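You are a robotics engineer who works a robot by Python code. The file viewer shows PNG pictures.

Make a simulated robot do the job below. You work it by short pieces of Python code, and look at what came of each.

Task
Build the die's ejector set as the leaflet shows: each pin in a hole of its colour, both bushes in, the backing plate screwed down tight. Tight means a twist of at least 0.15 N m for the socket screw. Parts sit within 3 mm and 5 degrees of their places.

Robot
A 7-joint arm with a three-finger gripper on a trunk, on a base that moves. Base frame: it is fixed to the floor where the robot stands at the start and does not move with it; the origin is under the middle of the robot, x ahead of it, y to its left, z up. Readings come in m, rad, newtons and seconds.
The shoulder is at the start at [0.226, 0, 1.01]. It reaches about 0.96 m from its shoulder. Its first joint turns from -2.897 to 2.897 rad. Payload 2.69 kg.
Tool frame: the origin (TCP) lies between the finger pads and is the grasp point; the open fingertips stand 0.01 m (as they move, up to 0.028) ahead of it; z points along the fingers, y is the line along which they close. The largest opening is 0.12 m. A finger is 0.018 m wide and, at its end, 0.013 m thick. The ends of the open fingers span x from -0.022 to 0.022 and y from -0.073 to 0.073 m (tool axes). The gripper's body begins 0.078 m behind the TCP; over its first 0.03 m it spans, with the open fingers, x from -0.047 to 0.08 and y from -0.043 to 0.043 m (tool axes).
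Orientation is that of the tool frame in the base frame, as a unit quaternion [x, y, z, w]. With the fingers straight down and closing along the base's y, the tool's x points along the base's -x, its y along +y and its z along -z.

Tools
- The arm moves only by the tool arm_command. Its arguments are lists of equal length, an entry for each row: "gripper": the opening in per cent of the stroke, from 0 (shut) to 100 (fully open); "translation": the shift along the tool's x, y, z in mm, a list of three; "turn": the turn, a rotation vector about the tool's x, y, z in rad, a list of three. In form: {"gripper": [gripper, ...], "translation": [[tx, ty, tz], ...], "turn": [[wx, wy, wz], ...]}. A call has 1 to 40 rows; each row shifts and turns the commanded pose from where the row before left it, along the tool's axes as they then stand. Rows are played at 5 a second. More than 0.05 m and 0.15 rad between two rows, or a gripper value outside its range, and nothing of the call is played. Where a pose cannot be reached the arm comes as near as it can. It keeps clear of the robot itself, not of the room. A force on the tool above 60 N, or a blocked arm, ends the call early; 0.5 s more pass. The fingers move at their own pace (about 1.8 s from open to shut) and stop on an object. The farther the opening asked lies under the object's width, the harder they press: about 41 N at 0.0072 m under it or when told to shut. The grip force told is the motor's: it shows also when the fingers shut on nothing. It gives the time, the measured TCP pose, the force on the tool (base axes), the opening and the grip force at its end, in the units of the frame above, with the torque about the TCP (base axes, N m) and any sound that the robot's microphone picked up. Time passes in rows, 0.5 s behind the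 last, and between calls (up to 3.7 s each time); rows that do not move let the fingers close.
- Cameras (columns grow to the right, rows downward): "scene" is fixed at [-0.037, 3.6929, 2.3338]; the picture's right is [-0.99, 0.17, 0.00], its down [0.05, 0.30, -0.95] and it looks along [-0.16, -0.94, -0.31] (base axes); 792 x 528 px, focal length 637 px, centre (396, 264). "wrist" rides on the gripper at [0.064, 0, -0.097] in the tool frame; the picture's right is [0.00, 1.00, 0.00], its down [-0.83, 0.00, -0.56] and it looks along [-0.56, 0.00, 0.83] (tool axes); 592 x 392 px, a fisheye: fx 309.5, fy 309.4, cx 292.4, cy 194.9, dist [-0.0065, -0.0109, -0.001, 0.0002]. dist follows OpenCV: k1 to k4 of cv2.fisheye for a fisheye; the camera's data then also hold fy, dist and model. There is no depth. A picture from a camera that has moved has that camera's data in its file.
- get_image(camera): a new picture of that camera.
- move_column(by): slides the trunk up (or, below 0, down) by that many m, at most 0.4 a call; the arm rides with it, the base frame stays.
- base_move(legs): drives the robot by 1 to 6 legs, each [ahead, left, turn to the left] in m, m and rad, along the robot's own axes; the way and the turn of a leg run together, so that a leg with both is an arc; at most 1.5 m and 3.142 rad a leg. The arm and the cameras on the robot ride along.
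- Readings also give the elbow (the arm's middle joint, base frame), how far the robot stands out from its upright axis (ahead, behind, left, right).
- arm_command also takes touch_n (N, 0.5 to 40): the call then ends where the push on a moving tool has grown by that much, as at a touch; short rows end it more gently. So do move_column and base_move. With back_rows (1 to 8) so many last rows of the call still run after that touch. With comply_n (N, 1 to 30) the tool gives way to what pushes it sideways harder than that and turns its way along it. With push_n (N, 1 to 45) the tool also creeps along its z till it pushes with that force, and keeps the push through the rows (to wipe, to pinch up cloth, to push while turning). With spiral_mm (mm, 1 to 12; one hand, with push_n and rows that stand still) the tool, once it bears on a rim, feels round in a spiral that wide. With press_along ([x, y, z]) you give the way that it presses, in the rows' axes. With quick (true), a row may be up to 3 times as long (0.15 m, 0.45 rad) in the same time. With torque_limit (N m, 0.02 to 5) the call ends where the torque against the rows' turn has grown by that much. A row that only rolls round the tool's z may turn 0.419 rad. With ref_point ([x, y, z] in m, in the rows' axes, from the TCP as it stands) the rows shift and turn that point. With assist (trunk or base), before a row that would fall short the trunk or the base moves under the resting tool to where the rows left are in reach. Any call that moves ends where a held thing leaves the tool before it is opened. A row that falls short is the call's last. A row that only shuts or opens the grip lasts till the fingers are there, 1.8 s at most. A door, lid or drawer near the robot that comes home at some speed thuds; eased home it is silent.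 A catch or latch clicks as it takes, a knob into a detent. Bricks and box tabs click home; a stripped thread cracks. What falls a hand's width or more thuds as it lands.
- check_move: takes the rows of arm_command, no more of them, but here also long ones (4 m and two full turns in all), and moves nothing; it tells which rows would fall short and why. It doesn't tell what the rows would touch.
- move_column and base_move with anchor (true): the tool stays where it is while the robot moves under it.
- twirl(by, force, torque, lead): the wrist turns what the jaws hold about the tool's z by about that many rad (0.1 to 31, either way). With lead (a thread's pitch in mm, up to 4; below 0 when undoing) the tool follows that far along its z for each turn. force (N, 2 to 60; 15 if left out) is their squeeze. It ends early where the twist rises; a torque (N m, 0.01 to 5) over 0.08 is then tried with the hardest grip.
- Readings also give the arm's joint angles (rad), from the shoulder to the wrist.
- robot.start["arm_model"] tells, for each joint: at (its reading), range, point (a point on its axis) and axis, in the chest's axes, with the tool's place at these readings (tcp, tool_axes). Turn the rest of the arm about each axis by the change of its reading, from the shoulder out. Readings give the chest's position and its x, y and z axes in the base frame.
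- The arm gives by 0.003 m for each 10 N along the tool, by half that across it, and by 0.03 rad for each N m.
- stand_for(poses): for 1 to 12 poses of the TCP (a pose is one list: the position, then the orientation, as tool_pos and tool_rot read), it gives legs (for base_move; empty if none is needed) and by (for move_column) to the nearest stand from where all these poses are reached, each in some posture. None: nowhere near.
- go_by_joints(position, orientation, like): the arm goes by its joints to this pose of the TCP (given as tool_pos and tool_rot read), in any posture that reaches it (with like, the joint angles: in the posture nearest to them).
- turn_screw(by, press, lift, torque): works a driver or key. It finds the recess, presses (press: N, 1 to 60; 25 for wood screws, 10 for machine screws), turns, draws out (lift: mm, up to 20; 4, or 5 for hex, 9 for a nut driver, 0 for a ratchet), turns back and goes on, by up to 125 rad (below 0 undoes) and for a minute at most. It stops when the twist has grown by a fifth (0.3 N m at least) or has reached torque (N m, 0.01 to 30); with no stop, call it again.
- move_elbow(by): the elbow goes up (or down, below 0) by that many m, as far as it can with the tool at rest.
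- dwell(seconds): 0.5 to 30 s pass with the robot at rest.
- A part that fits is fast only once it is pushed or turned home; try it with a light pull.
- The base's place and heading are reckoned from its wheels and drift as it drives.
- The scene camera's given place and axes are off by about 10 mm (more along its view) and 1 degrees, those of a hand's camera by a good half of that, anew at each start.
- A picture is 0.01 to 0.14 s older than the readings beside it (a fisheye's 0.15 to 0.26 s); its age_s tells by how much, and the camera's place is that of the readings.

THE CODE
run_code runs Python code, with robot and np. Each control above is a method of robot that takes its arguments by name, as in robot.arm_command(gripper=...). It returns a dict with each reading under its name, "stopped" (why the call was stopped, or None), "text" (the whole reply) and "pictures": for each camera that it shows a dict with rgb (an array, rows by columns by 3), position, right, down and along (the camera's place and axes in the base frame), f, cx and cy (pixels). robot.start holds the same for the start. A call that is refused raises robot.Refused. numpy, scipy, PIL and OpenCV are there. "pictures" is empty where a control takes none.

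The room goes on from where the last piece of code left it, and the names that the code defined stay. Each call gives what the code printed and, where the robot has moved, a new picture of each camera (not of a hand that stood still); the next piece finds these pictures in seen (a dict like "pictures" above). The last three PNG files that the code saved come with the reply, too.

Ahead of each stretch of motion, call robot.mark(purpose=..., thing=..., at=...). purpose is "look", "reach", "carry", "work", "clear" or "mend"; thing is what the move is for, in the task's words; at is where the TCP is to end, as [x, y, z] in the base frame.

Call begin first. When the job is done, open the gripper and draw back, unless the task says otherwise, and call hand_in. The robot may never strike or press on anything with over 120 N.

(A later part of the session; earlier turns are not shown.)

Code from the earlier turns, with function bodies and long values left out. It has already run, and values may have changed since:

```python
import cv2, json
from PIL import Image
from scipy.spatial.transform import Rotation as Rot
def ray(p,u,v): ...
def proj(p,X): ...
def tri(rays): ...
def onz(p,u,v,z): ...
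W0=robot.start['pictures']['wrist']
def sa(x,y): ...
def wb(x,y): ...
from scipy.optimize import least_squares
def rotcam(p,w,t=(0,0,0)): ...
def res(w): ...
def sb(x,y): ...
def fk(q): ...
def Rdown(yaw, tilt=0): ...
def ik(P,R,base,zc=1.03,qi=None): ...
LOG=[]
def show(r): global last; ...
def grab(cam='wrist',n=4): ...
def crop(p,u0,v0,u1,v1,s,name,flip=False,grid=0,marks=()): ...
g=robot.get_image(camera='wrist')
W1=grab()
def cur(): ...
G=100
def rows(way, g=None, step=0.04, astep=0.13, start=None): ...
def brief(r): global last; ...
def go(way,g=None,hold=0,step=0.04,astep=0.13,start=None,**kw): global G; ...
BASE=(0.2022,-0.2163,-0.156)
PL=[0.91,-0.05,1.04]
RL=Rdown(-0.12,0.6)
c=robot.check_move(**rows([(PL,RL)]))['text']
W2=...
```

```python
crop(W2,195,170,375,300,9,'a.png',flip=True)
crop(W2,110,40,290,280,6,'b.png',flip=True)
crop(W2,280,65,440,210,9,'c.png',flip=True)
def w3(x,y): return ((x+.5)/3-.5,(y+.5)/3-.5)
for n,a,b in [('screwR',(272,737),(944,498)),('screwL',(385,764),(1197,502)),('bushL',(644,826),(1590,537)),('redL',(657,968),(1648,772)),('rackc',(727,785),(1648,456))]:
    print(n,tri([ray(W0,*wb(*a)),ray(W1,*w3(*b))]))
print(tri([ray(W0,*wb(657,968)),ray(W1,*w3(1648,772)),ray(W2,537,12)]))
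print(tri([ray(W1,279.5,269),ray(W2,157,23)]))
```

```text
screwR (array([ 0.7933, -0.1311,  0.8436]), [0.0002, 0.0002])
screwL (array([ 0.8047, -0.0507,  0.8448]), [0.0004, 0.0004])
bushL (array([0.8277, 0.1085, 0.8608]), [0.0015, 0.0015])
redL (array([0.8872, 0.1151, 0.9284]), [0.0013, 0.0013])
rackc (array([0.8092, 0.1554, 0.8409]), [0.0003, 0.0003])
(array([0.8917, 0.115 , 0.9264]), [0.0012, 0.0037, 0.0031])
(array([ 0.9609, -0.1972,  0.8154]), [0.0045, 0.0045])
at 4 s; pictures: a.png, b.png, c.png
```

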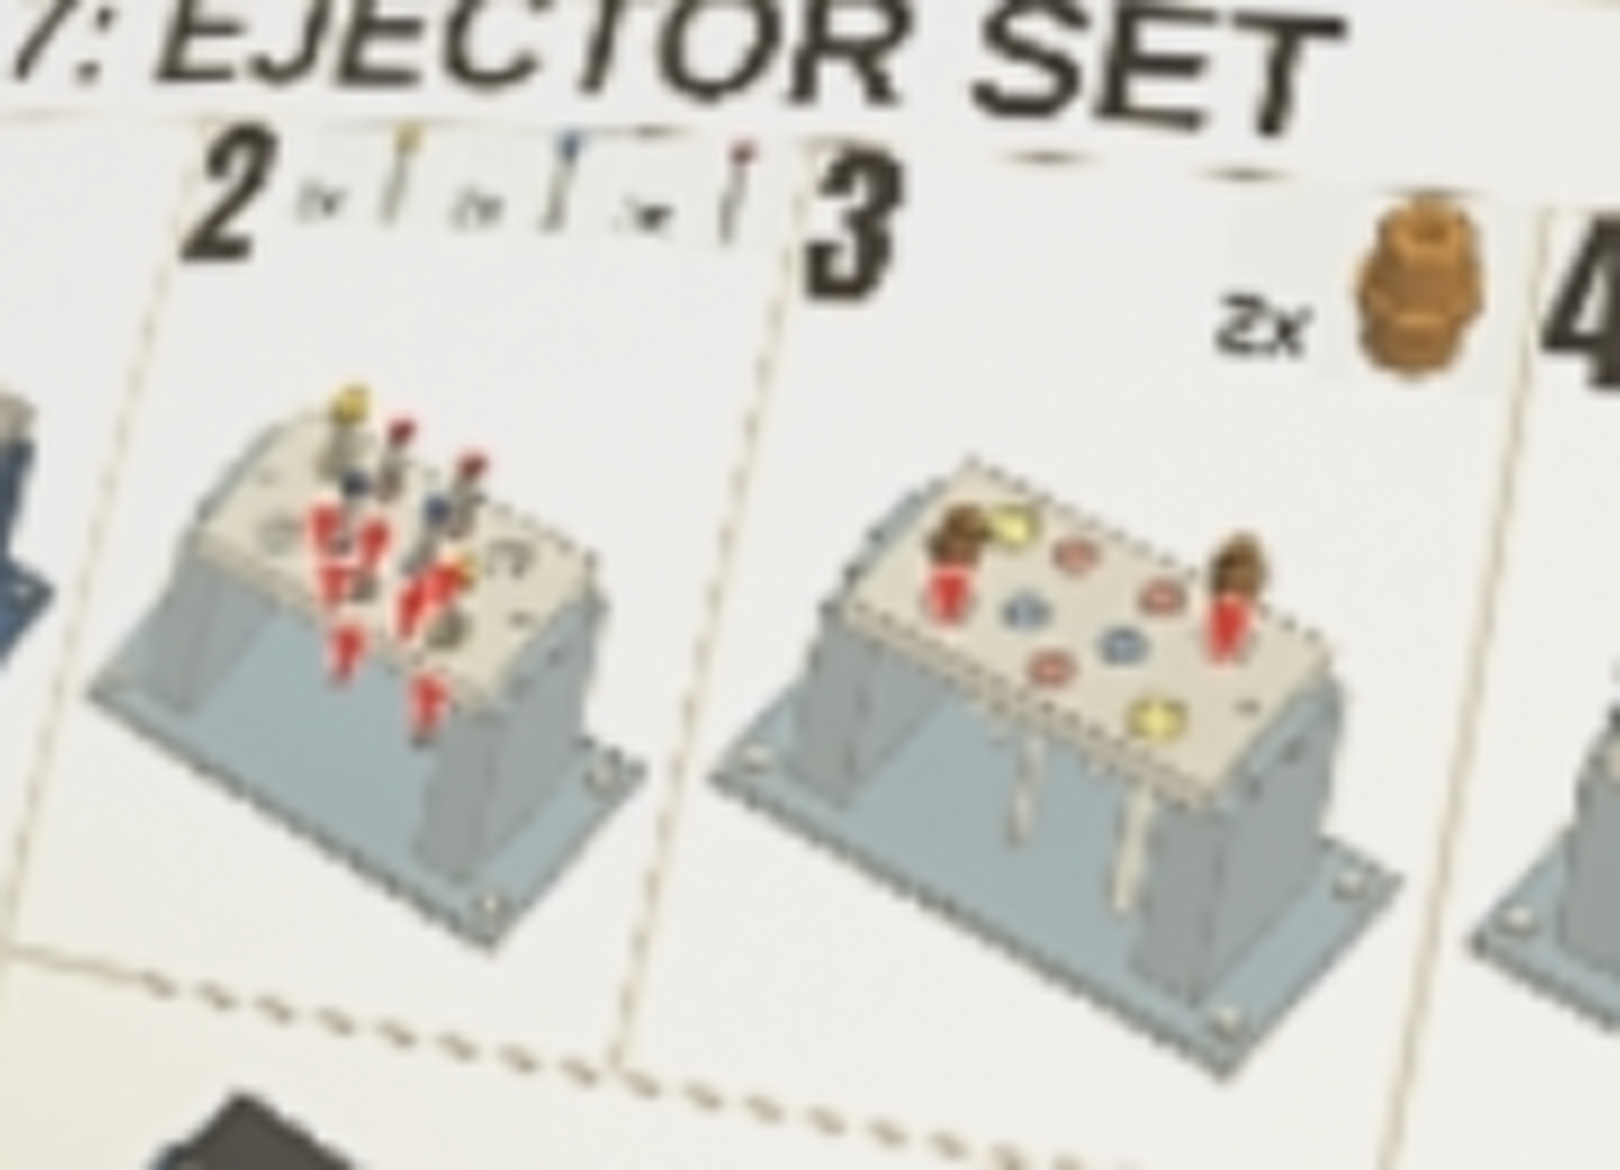

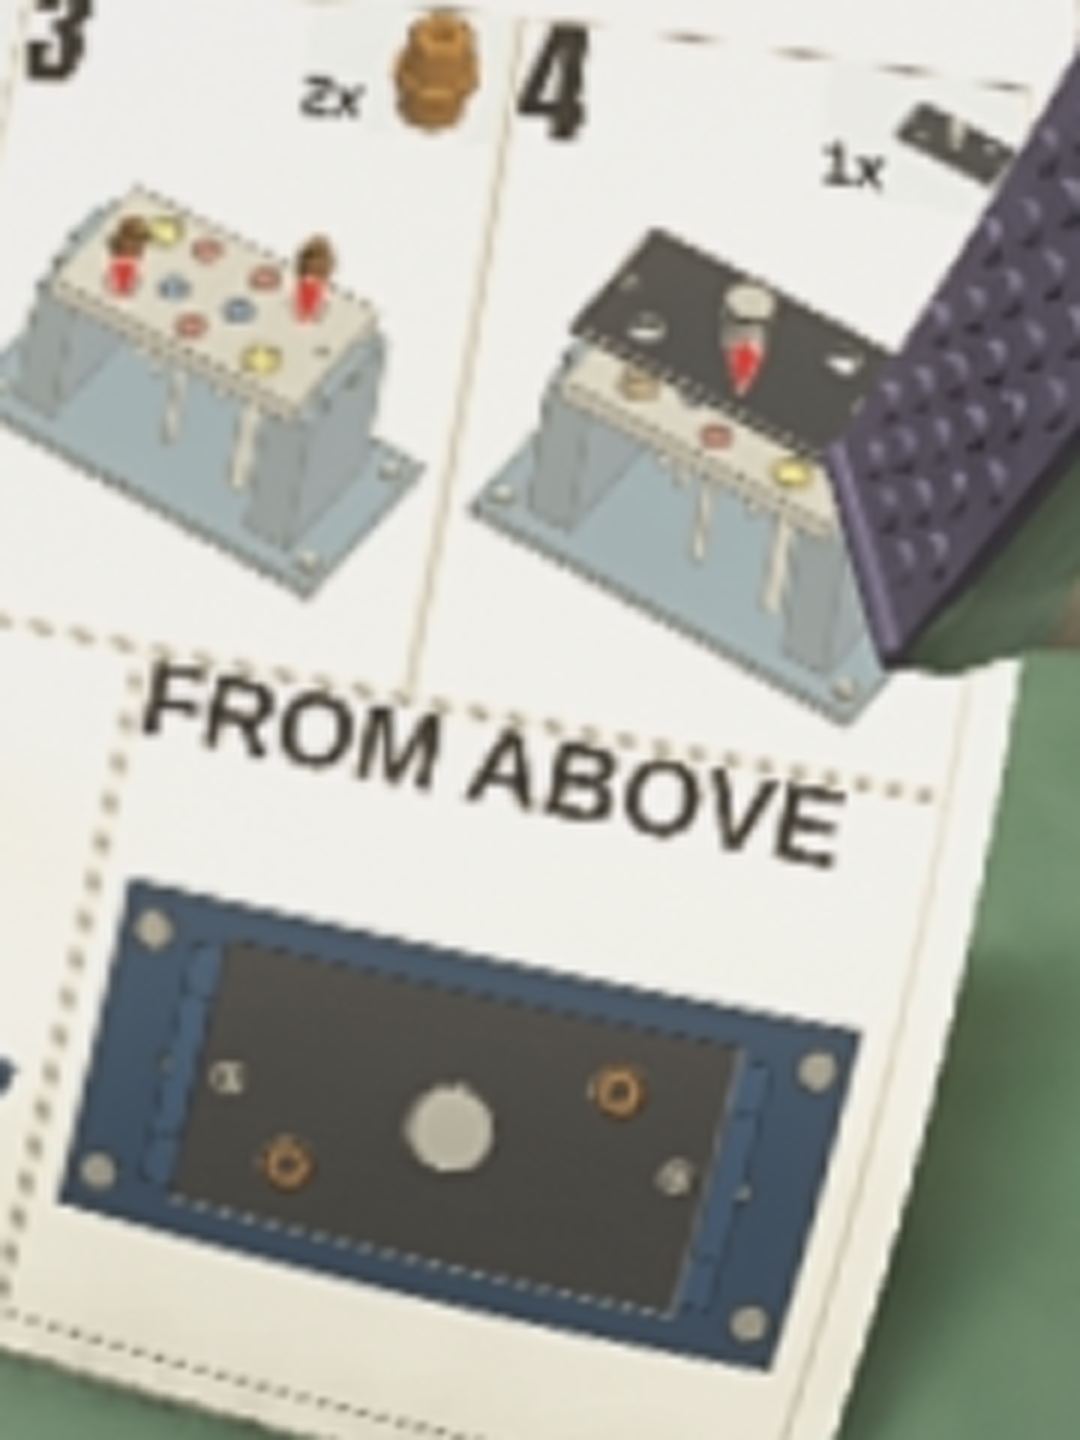

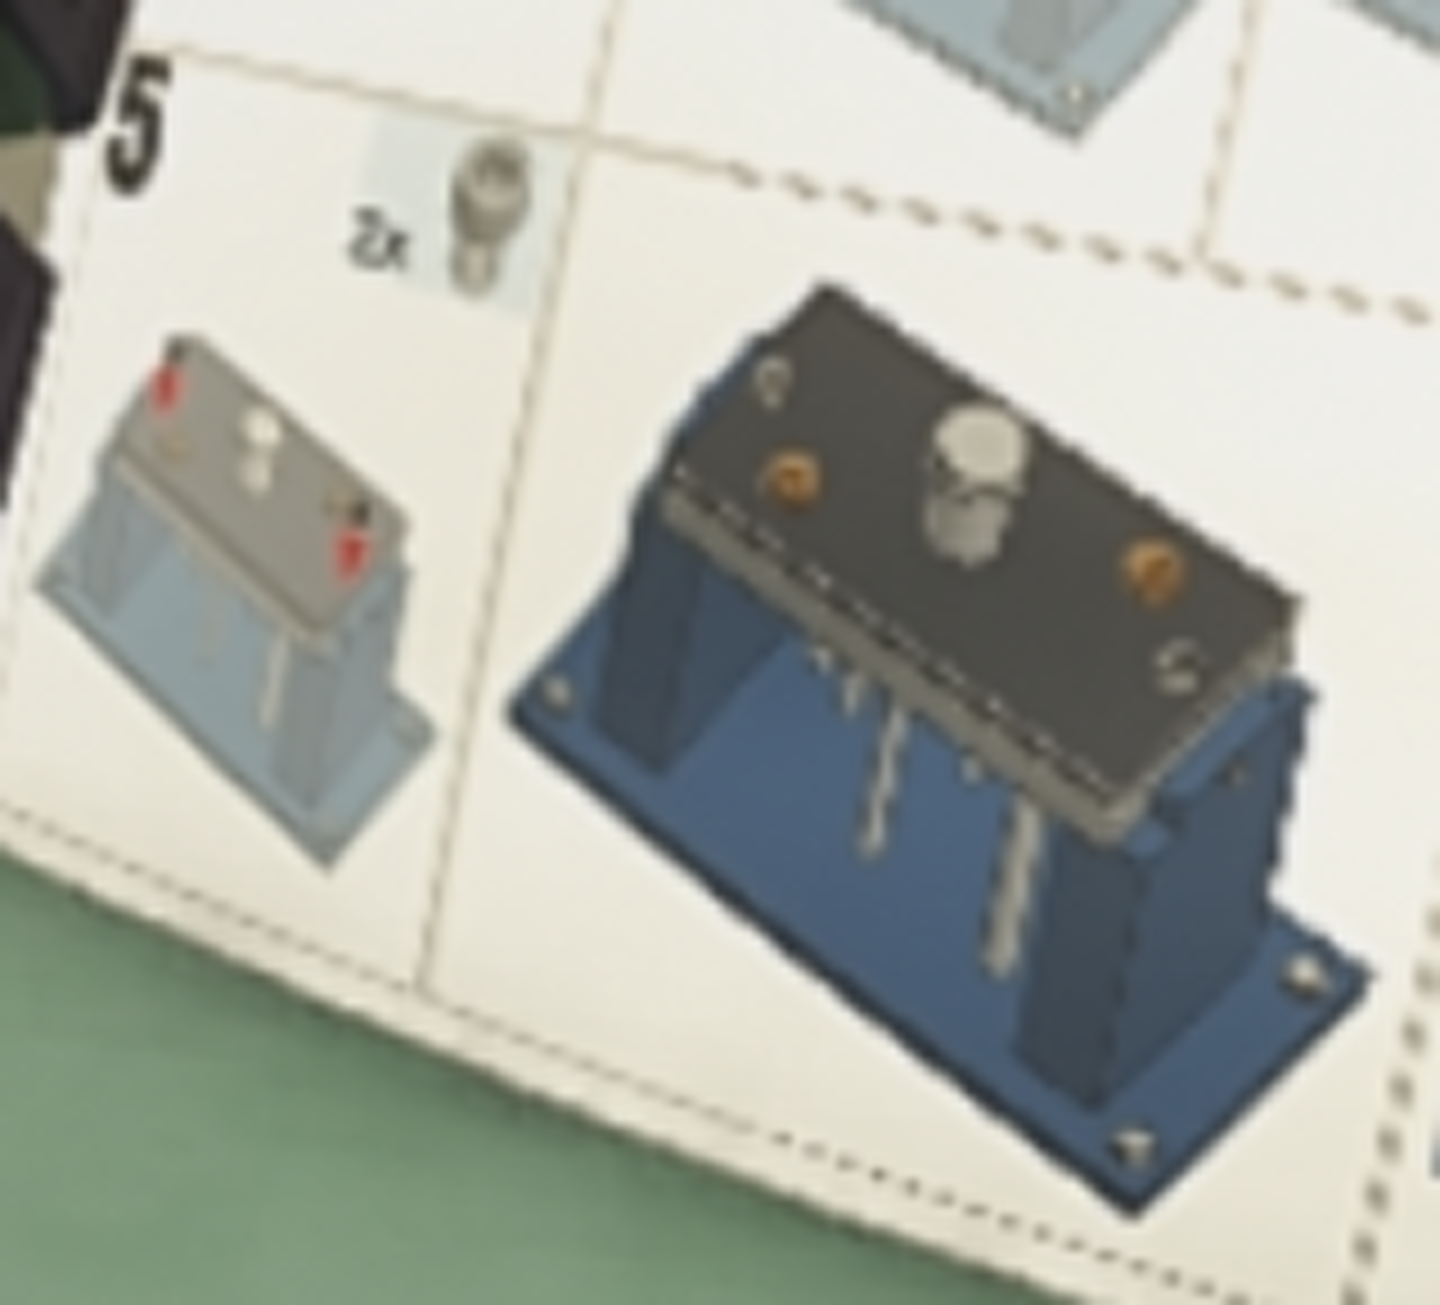

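```python
for W in (W1,W2):
    R=Rot.from_quat(W['tool_rot']).as_matrix()
    print(R.T@(W['position']-np.array(W['tool_pos'])),R.T@W['right'],R.T@W['down'],R.T@W['along'])
W0['tool_pos']=robot.start['tool_pos'];W0['tool_rot']=robot.start['tool_rot']
W=W0;R=Rot.from_quat(W['tool_rot']).as_matrix()
print(R.T@(W['position']-np.array(W['tool_pos'])),R.T@W['right'],R.T@W['down'],R.T@W['along'])
FP=np.array([(0.009,-0.06,0.01),(-0.009,-0.06,0.01),(0.022,0.06,0.01),(0.004,0.06,0.01),(-0.004,0.06,0.01),(-0.022,0.06,0.01)])
R=Rot.from_quat(W2['tool_rot']).as_matrix()
m=proj(W2,FP@R.T+W2['tool_pos']);print(m)
crop(W2,30,150,180,300,8,'a.png',grid=10,marks=m)
crop(W2,405,125,565,315,7,'b.png',grid=10,marks=m)
```

```text
[ 0.0662  0.001  -0.096 ] [ 0.0029  1.     -0.0004] [-0.8313  0.0022 -0.5558] [-0.5559  0.002   0.8313]
[ 0.0662 -0.0002 -0.0961] [ 0.0041  1.     -0.0003] [-0.831   0.0032 -0.5562] [-0.5562  0.0025  0.831 ]
[ 0.0635  0.0003 -0.0949] [0.0034 1.     0.0024] [-0.8318  0.0042 -0.5551] [-0.5551 -0.0002  0.8318]
[[149.2923 167.0034]
 [158.4318 202.1391]
 [441.6989 139.8778]
 [432.4334 178.166 ]
 [428.2421 193.729 ]
 [418.9397 225.4341]]
at 4 s; pictures: a.png, b.png
```

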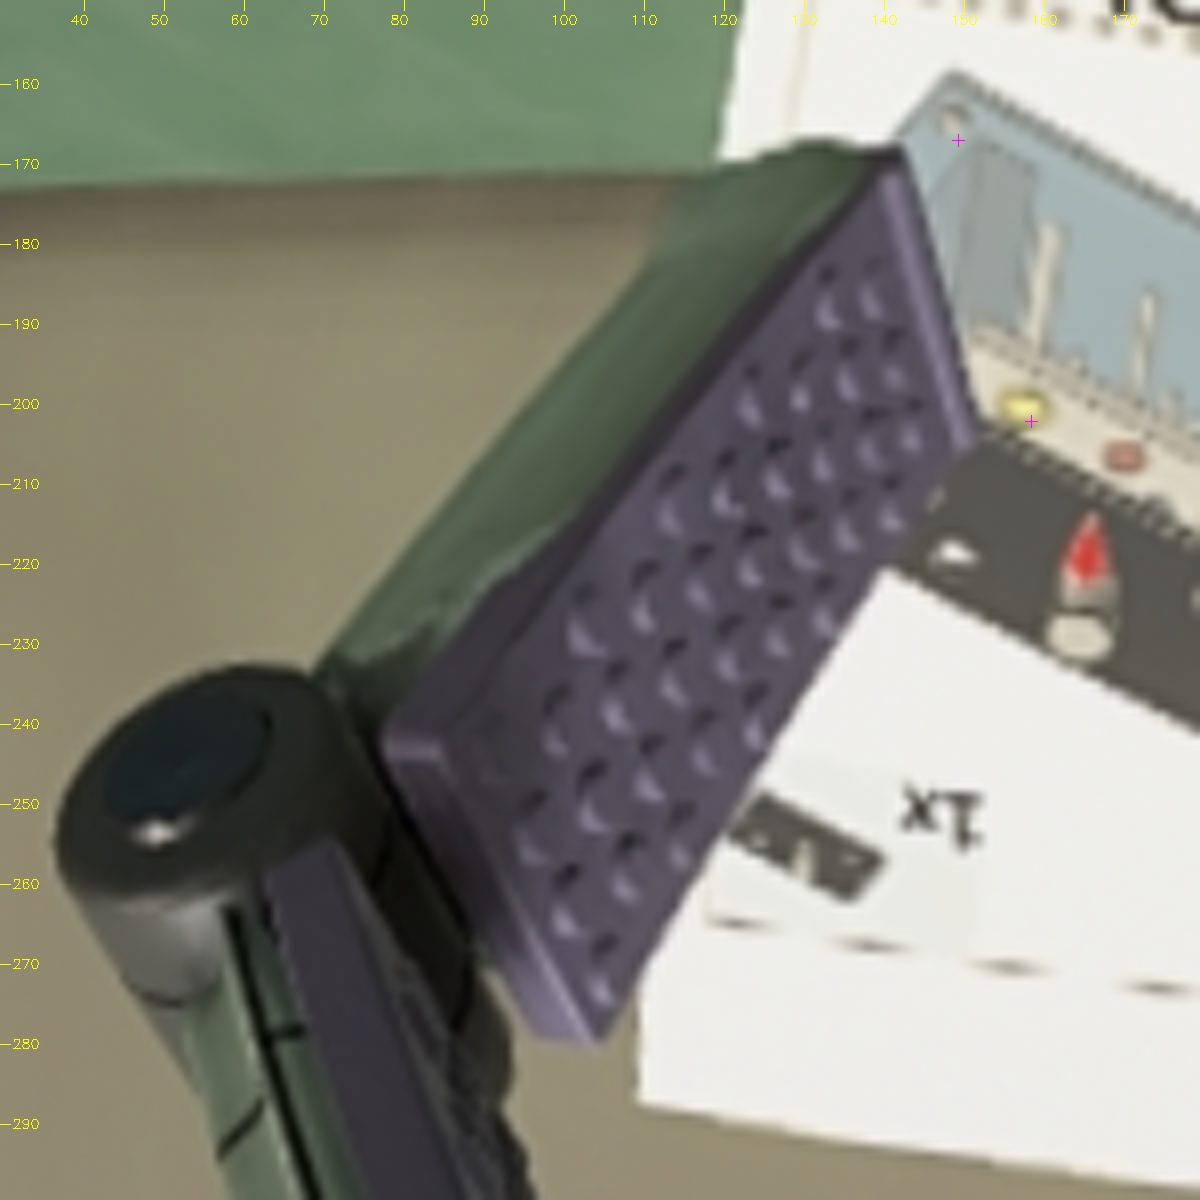

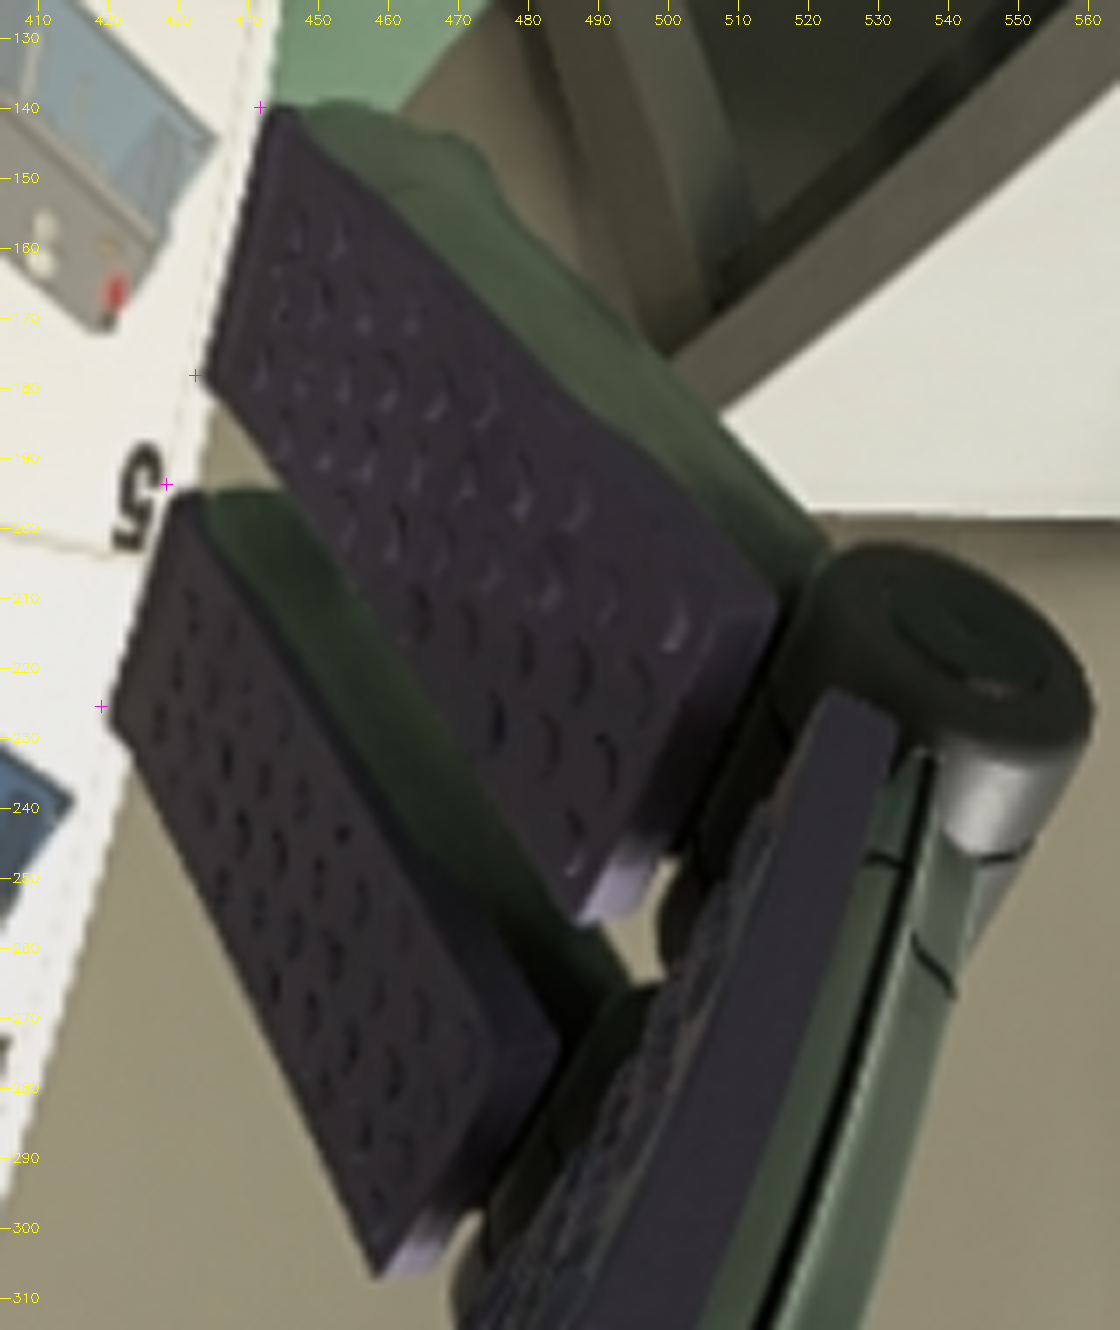

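```python
RC0=np.array([[0.0035,1,0.0005],[-0.8314,0.0032,-0.5557],[-0.5557,0.0015,0.8314]]).T
U_,_,V_=np.linalg.svd(RC0);RC0=U_@V_
TC0=np.array([0.0645,0.0002,-0.0965])
INT={k:W1[k] for k in('f','fy','cx','cy','dist','model')}
HE=np.zeros(6)
def camT(he=None):
    he=HE if he is None else he
    Rc=Rot.from_rotvec(he[3:]).as_matrix()@RC0
    return dict(INT,position=TC0+he[:3],right=Rc[:,0],down=Rc[:,1],along=Rc[:,2])
def camW(P,R,he=None):
    c=camT(he)
    return dict(INT,position=np.array(P)+R@c['position'],right=R@c['right'],down=R@c['down'],along=R@c['along'])
FO=np.array([(142.5,167.8),(151.9,204.0),(442.8,139.8),(433.2,179),(429,195),(420,228)])
o=least_squares(lambda h:np.r_[(proj(camT(h),FP)-FO).ravel()/.5,h[:3]/.004,h[3:]/.007],np.zeros(6));print(o.x,o.fun)
HE=o.x
def fused(W):
    R=Rot.from_quat(W['tool_rot']).as_matrix();P=np.array(W['tool_pos'])
    Rc=np.array([W['right'],W['down'],W['along']]).T
    R2=Rot.from_matrix(Rc@RC0.T).as_matrix()
    Rm=Rot.from_matrix([R,R2]).mean().as_matrix()
    P2=W['position']-Rm@TC0
    return (P+P2)/2,Rm
C0,C1,C2=[camW(*fused(W)) for W in(W0,W1,W2)]
for n,a,b in [('screwR',(272,737),(944,498)),('screwL',(385,764),(1197,502)),('bushL',(644,826),(1590,537)),('redL',(657,968),(1648,772)),('rackc',(727,785),(1648,456)),('redM',(384,922),(1255,819)),('rMfoot',(414,815),(1186,641)),('yfoot',(355,802),(1073,640))]:
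    print(n,tri([ray(C0,*wb(*a)),ray(C1,*w3(*b))]))
print(tri([ray(C0,*wb(657,968)),ray(C1,*w3(1648,772)),ray(C2,537,12)]))
print(tri([ray(C1,270.5,267),ray(C2,157,23)]))
for n,b,f in [('redR',(815,832),(830,643)),('blueR',(962,758),(952,643)),('yelR',(1125,857),(1073,642)),('redM',(1255,819),(1186,641))]:
    F=onz(C1,*w3(*f),.838)
    print(n,F,tri([(F,np.array([0,0,1.])),ray(C1,*w3(*b))]))
```

```text
[-0.0004  0.0011  0.0037 -0.0001  0.0037  0.0003] [-0.2617  0.2776  0.4417 -0.1975  0.2666 -0.5032  0.4034  0.2968  0.1603
  0.408  -1.0231 -0.3818 -0.0902  0.2865  0.9141 -0.0146  0.5323  0.0417]
screwR (array([ 0.794 , -0.1307,  0.8384]), [0.0002, 0.0002])
screwL (array([ 0.8053, -0.05  ,  0.8397]), [0.0008, 0.0008])
bushL (array([0.8285, 0.1097, 0.8558]), [0.0018, 0.0018])
redL (array([0.8884, 0.1162, 0.9235]), [0.0016, 0.0016])
rackc (array([0.8099, 0.1569, 0.8359]), [0.0, 0.0])
redM (array([ 0.867 , -0.0507,  0.9202]), [0.0008, 0.0008])
rMfoot (array([ 0.8644, -0.0504,  0.8375]), [0.0003, 0.0003])
yfoot (array([ 0.8562, -0.0921,  0.8386]), [0.0003, 0.0003])
(array([0.8942, 0.1167, 0.9215]), [0.0022, 0.004, 0.0034])
(array([ 0.9796, -0.2134,  0.7863]), [0.0032, 0.0032])
redR [ 0.8445 -0.1757  0.838 ] (array([ 0.8445, -0.1761,  0.924 ]), [0.0003, 0.0003])
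blueR [ 0.8509 -0.1343  0.838 ] (array([ 0.8509, -0.1345,  0.8947]), [0.0003, 0.0003])
yelR [ 0.8572 -0.0922  0.838 ] (array([ 0.8573, -0.0928,  0.9349]), [0.0006, 0.0006])
redM [ 0.8636 -0.0508  0.838 ] (array([ 0.8638, -0.0512,  0.9237]), [0.0005, 0.0005])
at 4 s; pictures: none, as the robot has not moved
```

```python
P=[0.858,-0.093,0.99]
robot.mark(purpose='reach',thing='yellow pin',at=[0.858,-0.093,0.955])
YAW=0.9
go([(P,Rdown(YAW))],g=30)
CMD=(np.array(P),Rdown(YAW))
W3=grab()
C3=camW(*fused(W3))
crop(W3,0,0,592,392,3,'a.png',grid=50,marks=proj(C3,[[0.8573,-0.0928,0.9349],[0.8638,-0.0512,0.9237],[0.8053,-0.05,0.8397]]))
print(fused(W3)[0],Rot.from_matrix(CMD[1].T@fused(W3)[1]).as_rotvec())
```

```text
t: 6.5 | tool_pos: [0.8574, -0.0937, 0.9876] | tool_rot: [-0.433, 0.901, 0.0, 0.001] | contact_force: [0.5, 0.2, -0.1] | moment: [0.03, 0.03, -0.03] | width: 0.0355 | grip_force: 0.0 | joint angles: [-1.466, 1.885, 1.26, 1.784, 1.192, 1.791, 1.679] | joints allow a turn about the tool's z of: [1.396, -0.524] | robot x, y, heading: [0.2025, -0.2167, -0.158] | chest position: [0.3257, -0.2384, 1.0093]
[ 0.8575 -0.0933  0.9873] [-0.0007 -0.0032  0.002 ]
at 6 s; pictures: scene, wrist, a.png
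```

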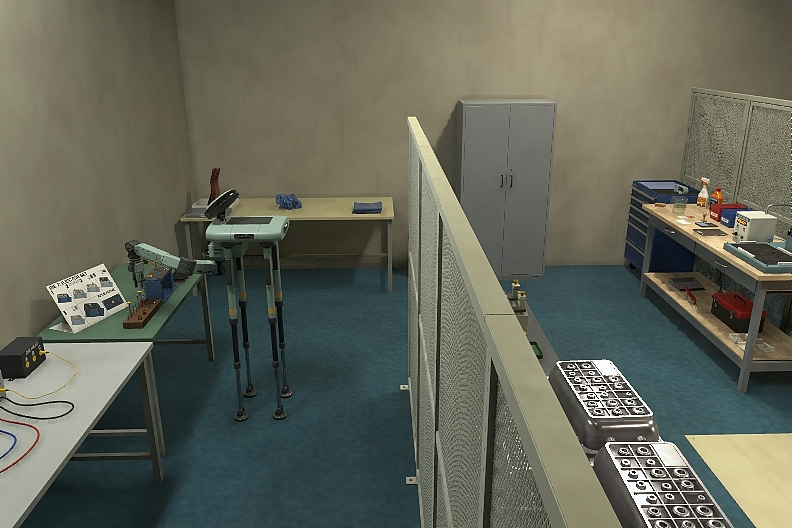

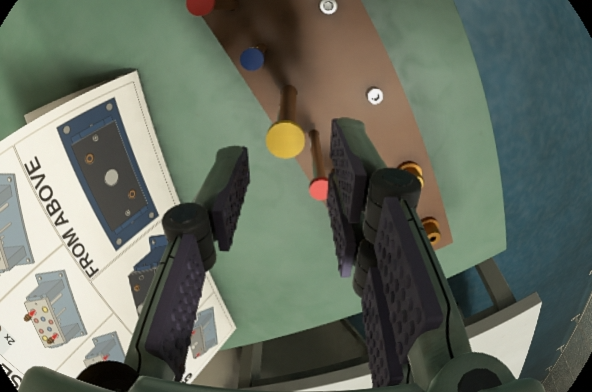

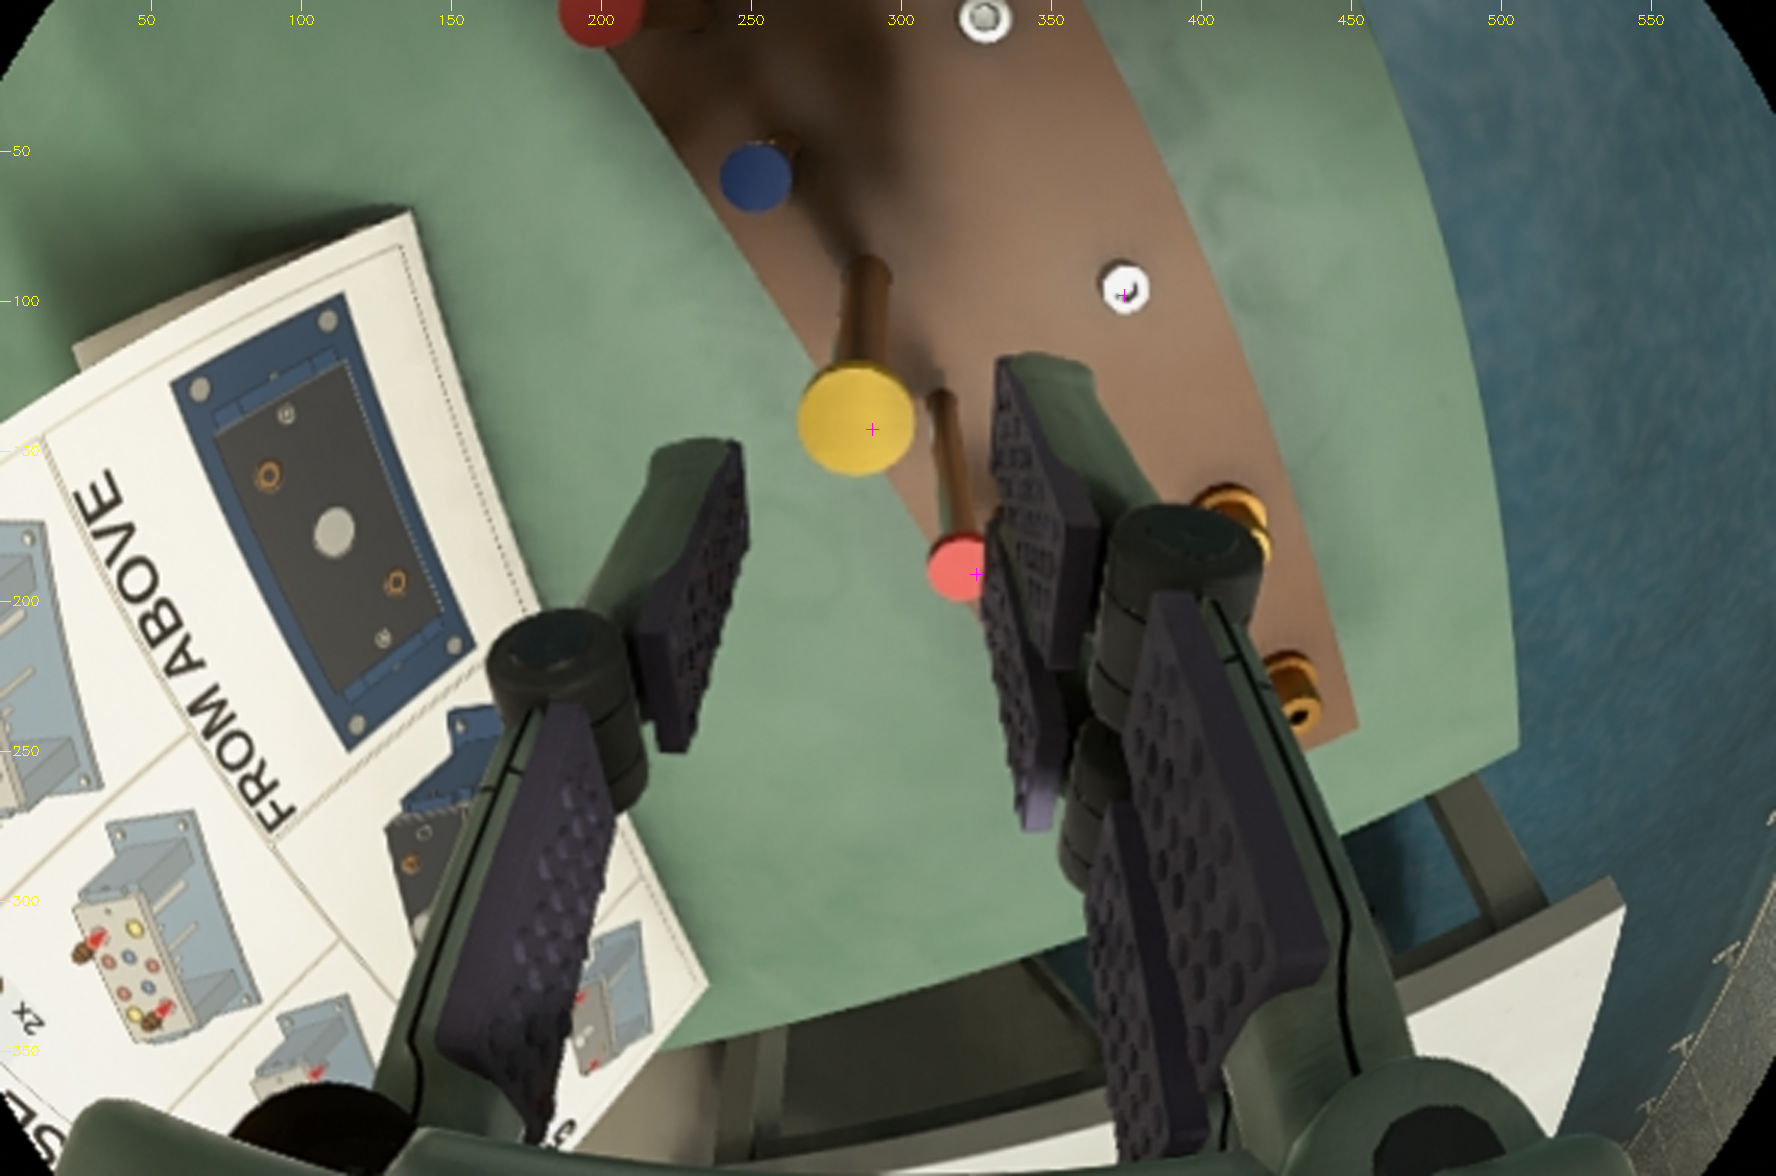

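```python
VIEWS={};OBS=[]
def addview(n,W,sp=0.0008,sr=0.002): VIEWS[n]=(*fused(W),sp,sr)
def addobs(n,d,conv=lambda x,y:(x,y),s=0.4):
    for k,xy in d.items(): OBS.append((n,k,*conv(*xy[:2]),xy[2] if len(xy)>2 else s))
addview('0',W0,0.004,0.005);addview('1',W1);addview('2',W2);addview('3',W3)
addobs('0',dict(screwR=(272,738),screwL=(385,765),bushL=(644,826),redL=(657,968),rackc=(727,785),redM=(384,922),tab=(968,641),blueL=(524,907),green=(453,916),bushR=(513,810)),wb,1.0)
addobs('1',dict(screwR=(944,499),screwL=(1197,502),redR=(815,834),blueR=(962,760),yelR=(1125,858),redM=(1256,821),bushL=(1590,537),rackc=(1648,456),redL=(1649,773,1),A=(851,900),B=(1087,951),C=(1073,1044),D=(828,1001),knob=(966,977),r1=(1024,961),r2=(907,995),s1=(882,961),s2=(1046,993)),w3)
addobs('3',dict(A=(327,321),B=(454,645),C=(356,724),D=(199,389),knob=(334,531),r1=(396,582),r2=(268,475),s1=(286,413),s2=(383,638),screwR=(985,18),screwL=(1125,289),blueR=(755,178),yelR=(856,421),redM=(963,571),redR=(601,6,1),bushL=(1299,715),rackc=(1358,726),tab=(1519,746)),w3)
addobs('2',dict(A=(748,1323),B=(98,1169),C=(153,927),D=(816,1070),knob=(449,1128),r1=(287,1163),r2=(617,1091),s1=(675,1177),s2=(227,1077)),lambda x,y:(110+(1080-x-.5)/6-.5,40+(1440-y-.5)/6-.5))
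addobs('2',dict(redL=(537.5,12.5,1)))
EXTRA=[]
def BA(fs=1.0,verbose=True):
    global HE,PT,VP
    vn=list(VIEWS);from collections import Counter
    cnt=Counter(o[1] for o in OBS);fn=[k for k in cnt if cnt[k]>1]
    X0=[tri([ray(camW(*VIEWS[o[0]][:2]),o[2],o[3]) for o in OBS if o[1]==k])[0] for k in fn]
    ob={v:[(fn.index(o[1]),o[2],o[3],o[4]) for o in OBS if o[0]==v and o[1] in fn] for v in vn}
    ob={v:np.array(a) for v,a in ob.items()}
    def f(x,det=False):
        he=x[:6];D=x[6:6+6*len(vn)].reshape(-1,6);X=x[6+6*len(vn):].reshape(-1,3)
        r=[he[:3]/.004,he[3:]/.008,(proj(camT(he),FP)-FO).ravel()/fs]
        for i,v in enumerate(vn):
            P,R,sp,sr=VIEWS[v];r+=[D[i,:3]/sp,D[i,3:]/sr]
            if len(ob[v])==0: continue
            c=camW(P+D[i,:3],Rot.from_rotvec(D[i,3:]).as_matrix()@R,he);a=ob[v]
            e=proj(c,X[a[:,0].astype(int)])-a[:,1:3];r.append((e/a[:,3:4]).ravel())
            if det: print(v,np.round(D[i]*1000,1),'rms %.2f'%np.sqrt((e**2).mean()),'worst',fn[int(a[np.abs(e).max(1).argmax(),0])],round(np.abs(e).max(),2))
        for ex in EXTRA: r.append(np.atleast_1d(ex(dict(zip(fn,X)),he)))
        return np.concatenate(r)
    o=least_squares(f,np.r_[HE,np.zeros(6*len(vn)),np.ravel(X0)],x_scale=1e-3,loss='soft_l1',f_scale=2)
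    HE=o.x[:6];sd=np.sqrt(np.diag(np.linalg.inv(o.jac.T@o.jac)))
    D=o.x[6:6+6*len(vn)].reshape(-1,6)
    VP={v:(VIEWS[v][0]+D[i,:3],Rot.from_rotvec(D[i,3:]).as_matrix()@VIEWS[v][1]) for i,v in enumerate(vn)}
    PT=dict(zip(fn,o.x[6+6*len(vn):].reshape(-1,3)))
    print('HE',np.round(HE*1000,2),'sd',np.round(sd[:6]*1000,2))
    if verbose: f(o.x,True)
BA(30);BA(1.0)
for k,v in PT.items(): print(k,v)
P,R=VP['3'];print(R.T@(PT['yelR']-P))
for uv,x in[((741,443),.009),((749,541),-.009),((997,357),.022),((990,465),.004),((987,510),-.004)]:
    o_,d=ray(camT(),*w3(*uv));print(o_+d*(x-o_[0])/d[0])
```

```text
HE [ 1.29  1.21 -5.74  8.5   5.08  9.34] sd [1.37 1.72 2.77 3.75 2.98 4.31]
0 [ 0.9  2.6  0.7  2.3 -0.7  0.5] rms 0.48 worst bushL 1.11
1 [ 0.3 -0.7  0.1  0.  -0.6 -2.8] rms 0.21 worst redL 0.78
2 [-0.2  0.3 -0.6  0.   2.   0.7] rms 0.18 worst redL 0.37
3 [-0.1  0.2  0.4 -0.2 -1.5  1. ] rms 0.13 worst rackc 0.32
HE [-0.39  3.09  3.11 11.12  6.61  8.65] sd [0.43 0.66 0.45 3.63 3.07 3.05]
0 [ 1.4  1.5  1.2  1.4 -1.2  0.7] rms 0.46 worst bushL 1.15
1 [ 0.6 -0.5  0.6 -0.1 -2.1 -2.9] rms 0.20 worst redL 0.8
2 [-3.2  0.6 -2.6  0.8  6.   0.5] rms 0.16 worst redL 0.37
3 [ 1.  -0.2  0.8 -0.3 -2.1  0.8] rms 0.12 worst bushL 0.27
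screwR [ 0.7933 -0.1332  0.8417]
screwL [ 0.8062 -0.0528  0.8411]
bushL [0.8309 0.106  0.8564]
redL [0.8927 0.1137 0.9223]
rackc [0.8136 0.1546 0.8335]
redM [ 0.8677 -0.053   0.9223]
tab [0.7391 0.2906 0.7933]
redR [ 0.847  -0.1793  0.9233]
blueR [ 0.8539 -0.1376  0.8932]
yelR [ 0.8603 -0.0955  0.9336]
A [ 0.9933 -0.1993  0.8347]
B [ 1.0587 -0.0917  0.8345]
C [ 1.079  -0.104   0.8766]
D [ 1.0142 -0.2121  0.8761]
knob [ 1.0369 -0.1518  0.855 ]
r1 [ 1.0443 -0.124   0.8447]
r2 [ 1.0268 -0.179   0.8678]
s1 [ 1.0141 -0.1881  0.8558]
s2 [ 1.0578 -0.1149  0.8562]
[ 0.0007 -0.0026  0.0545]
[ 0.009  -0.0181  0.0275]
[-0.009  -0.0187  0.0302]
[0.022  0.018  0.0277]
[0.004  0.0181 0.0305]
[-0.004   0.0182  0.0311]
at 6 s; pictures: none, as the robot has not moved
```

```python
CMD=(np.array([0.8573,-0.0932,0.9878]),fused(W3)[1])
def mv(way,**kw):
    # moves from the tracked commanded pose
    global CMD
    r=go(way,start=CMD,**kw)
    R=CMD[1]
    for w in way:
        if w[1] is not None: R=w[1]
    if r['stopped'] or any(k in kw for k in('push_n','comply_n')): CMD=cur();print('CMD reset;',r['stopped'])
    else:
        CMD=(np.array(way[-1][0],float),R)
        print('err mm',np.round((cur()[0]-CMD[0])*1000,1),'mrad',np.round(Rot.from_matrix(cur()[1]@CMD[1].T).as_rotvec()*1000,1))
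    return r
Pg=CMD[0]+CMD[1]@(np.array([0.0007,-0.0026,0.0545])-[0,0,0.0205]);print(Pg)
robot.mark(purpose='reach',thing='yellow pin',at=Pg.tolist())
mv([(Pg,Rdown(YAW))],g=24,step=0.02)
W4=grab()
crop(W4,200,90,400,260,7,'a.png',grid=10,marks=proj(camT(),[[0,0,0.0205],[0,0,0.028],[0,0,0.12]]))
```

```text
[ 0.8589 -0.0953  0.9538]
t: 7.4 | tool_pos: [0.8596, -0.097, 0.9533] | tool_rot: [-0.437, 0.899, 0.001, 0.001] | contact_force: [-0.4, -1.0, 0.3] | moment: [0.01, 0.02, 0.0] | width: 0.0291 | grip_force: 0.0 | joint angles: [-1.47, 1.843, 1.307, 1.833, 1.239, 1.744, 1.649] | joints allow a turn about the tool's z of: [1.396, -1.047] | robot x, y, heading: [0.2025, -0.2167, -0.158] | chest position: [0.3257, -0.2384, 1.0093]
err mm [ 0.7 -1.7 -0.5] mrad [ 2.7 -0.9  4.9]
at 7 s; pictures: scene, wrist, a.png
```

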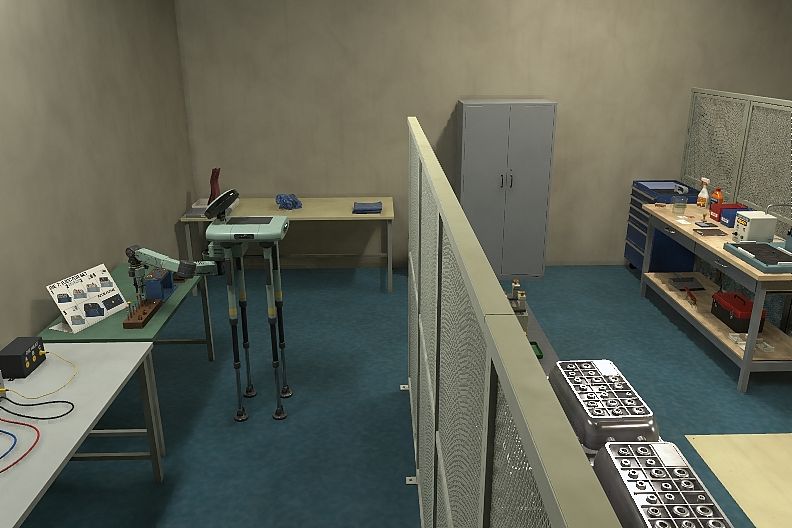

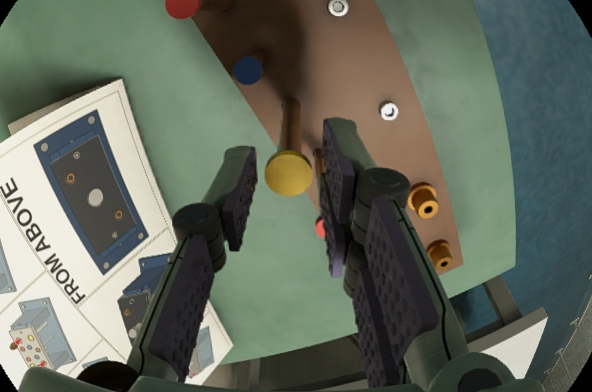

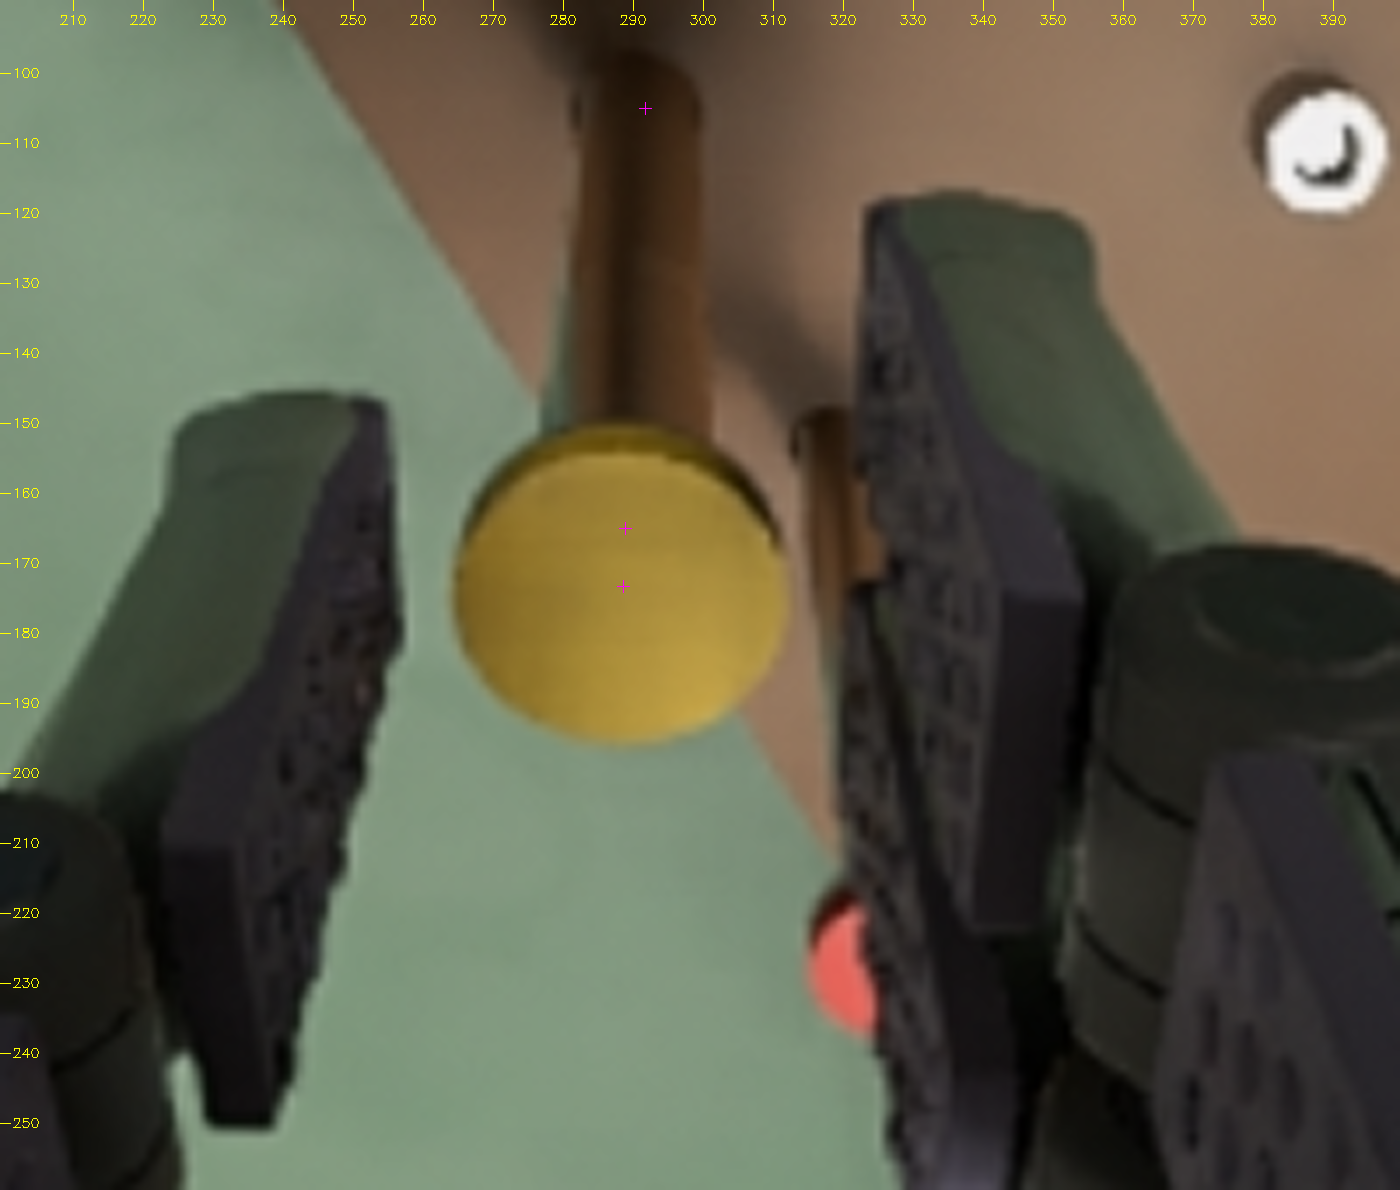

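```python
def grip(g,hold=1,**kw):
    global G
    r=robot.arm_command(gripper=[float(g)]*(1+hold),translation=[[0,0,0]]*(1+hold),turn=[[0,0,0]]*(1+hold),**kw);G=g;brief(r);return r
grip(9)
W5=grab()
crop(W5,200,70,400,240,7,'a.png',grid=10,marks=proj(camT(),[[0,0,0.0205],[0,0,0.028],[0,0,0.12]]))
crop(W4,0,0,592,392,3,'b.png',grid=50)
C1=camW(*VP['1'])
for n,a in[('yelL',(347,897)),('sL',(392,836)),('cFL',(493,956)),('red',(100,712)),('bushR',(90,838))]:
    print(n,[onz(C1,*w3(*a),z) for z in(.93,.945)])
F=onz(C1,*w3(620,655),.803);print(F,tri([(F,np.array([0,0,1.])),ray(C1,*w3(538,899))]))
```

```text
t: 8.5 | tool_pos: [0.8596, -0.097, 0.9533] | tool_rot: [-0.437, 0.899, 0.001, 0.002] | contact_force: [0.0, 0.2, 0.1] | mean force: [0.05, 0.07, 0.03] | moment: [0.02, -0.01, -0.01] | width: 0.0186 | grip_force: 29.6 | joint angles: [-1.47, 1.845, 1.307, 1.833, 1.239, 1.744, 1.649] | joints allow a turn about the tool's z of: [1.396, -1.047] | robot x, y, heading: [0.2026, -0.2167, -0.158] | chest position: [0.3257, -0.2384, 1.0093]
yelL [array([ 0.8627, -0.3496,  0.93  ]), array([ 0.8439, -0.3293,  0.945 ])]
sL [array([ 0.8316, -0.3095,  0.93  ]), array([ 0.8156, -0.2929,  0.945 ])]
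cFL [array([ 0.8945, -0.3038,  0.93  ]), array([ 0.8727, -0.2877,  0.945 ])]
red [array([ 0.7738, -0.4132,  0.93  ]), array([ 0.7632, -0.3871,  0.945 ])]
bushR [array([ 0.8371, -0.4897,  0.93  ]), array([ 0.8206, -0.4566,  0.945 ])]
[ 0.8641 -0.2727  0.803 ] (array([ 0.8643, -0.2724,  0.9282]), [0.0004, 0.0004])
at 9 s; pictures: scene, wrist, a.png, b.png
```

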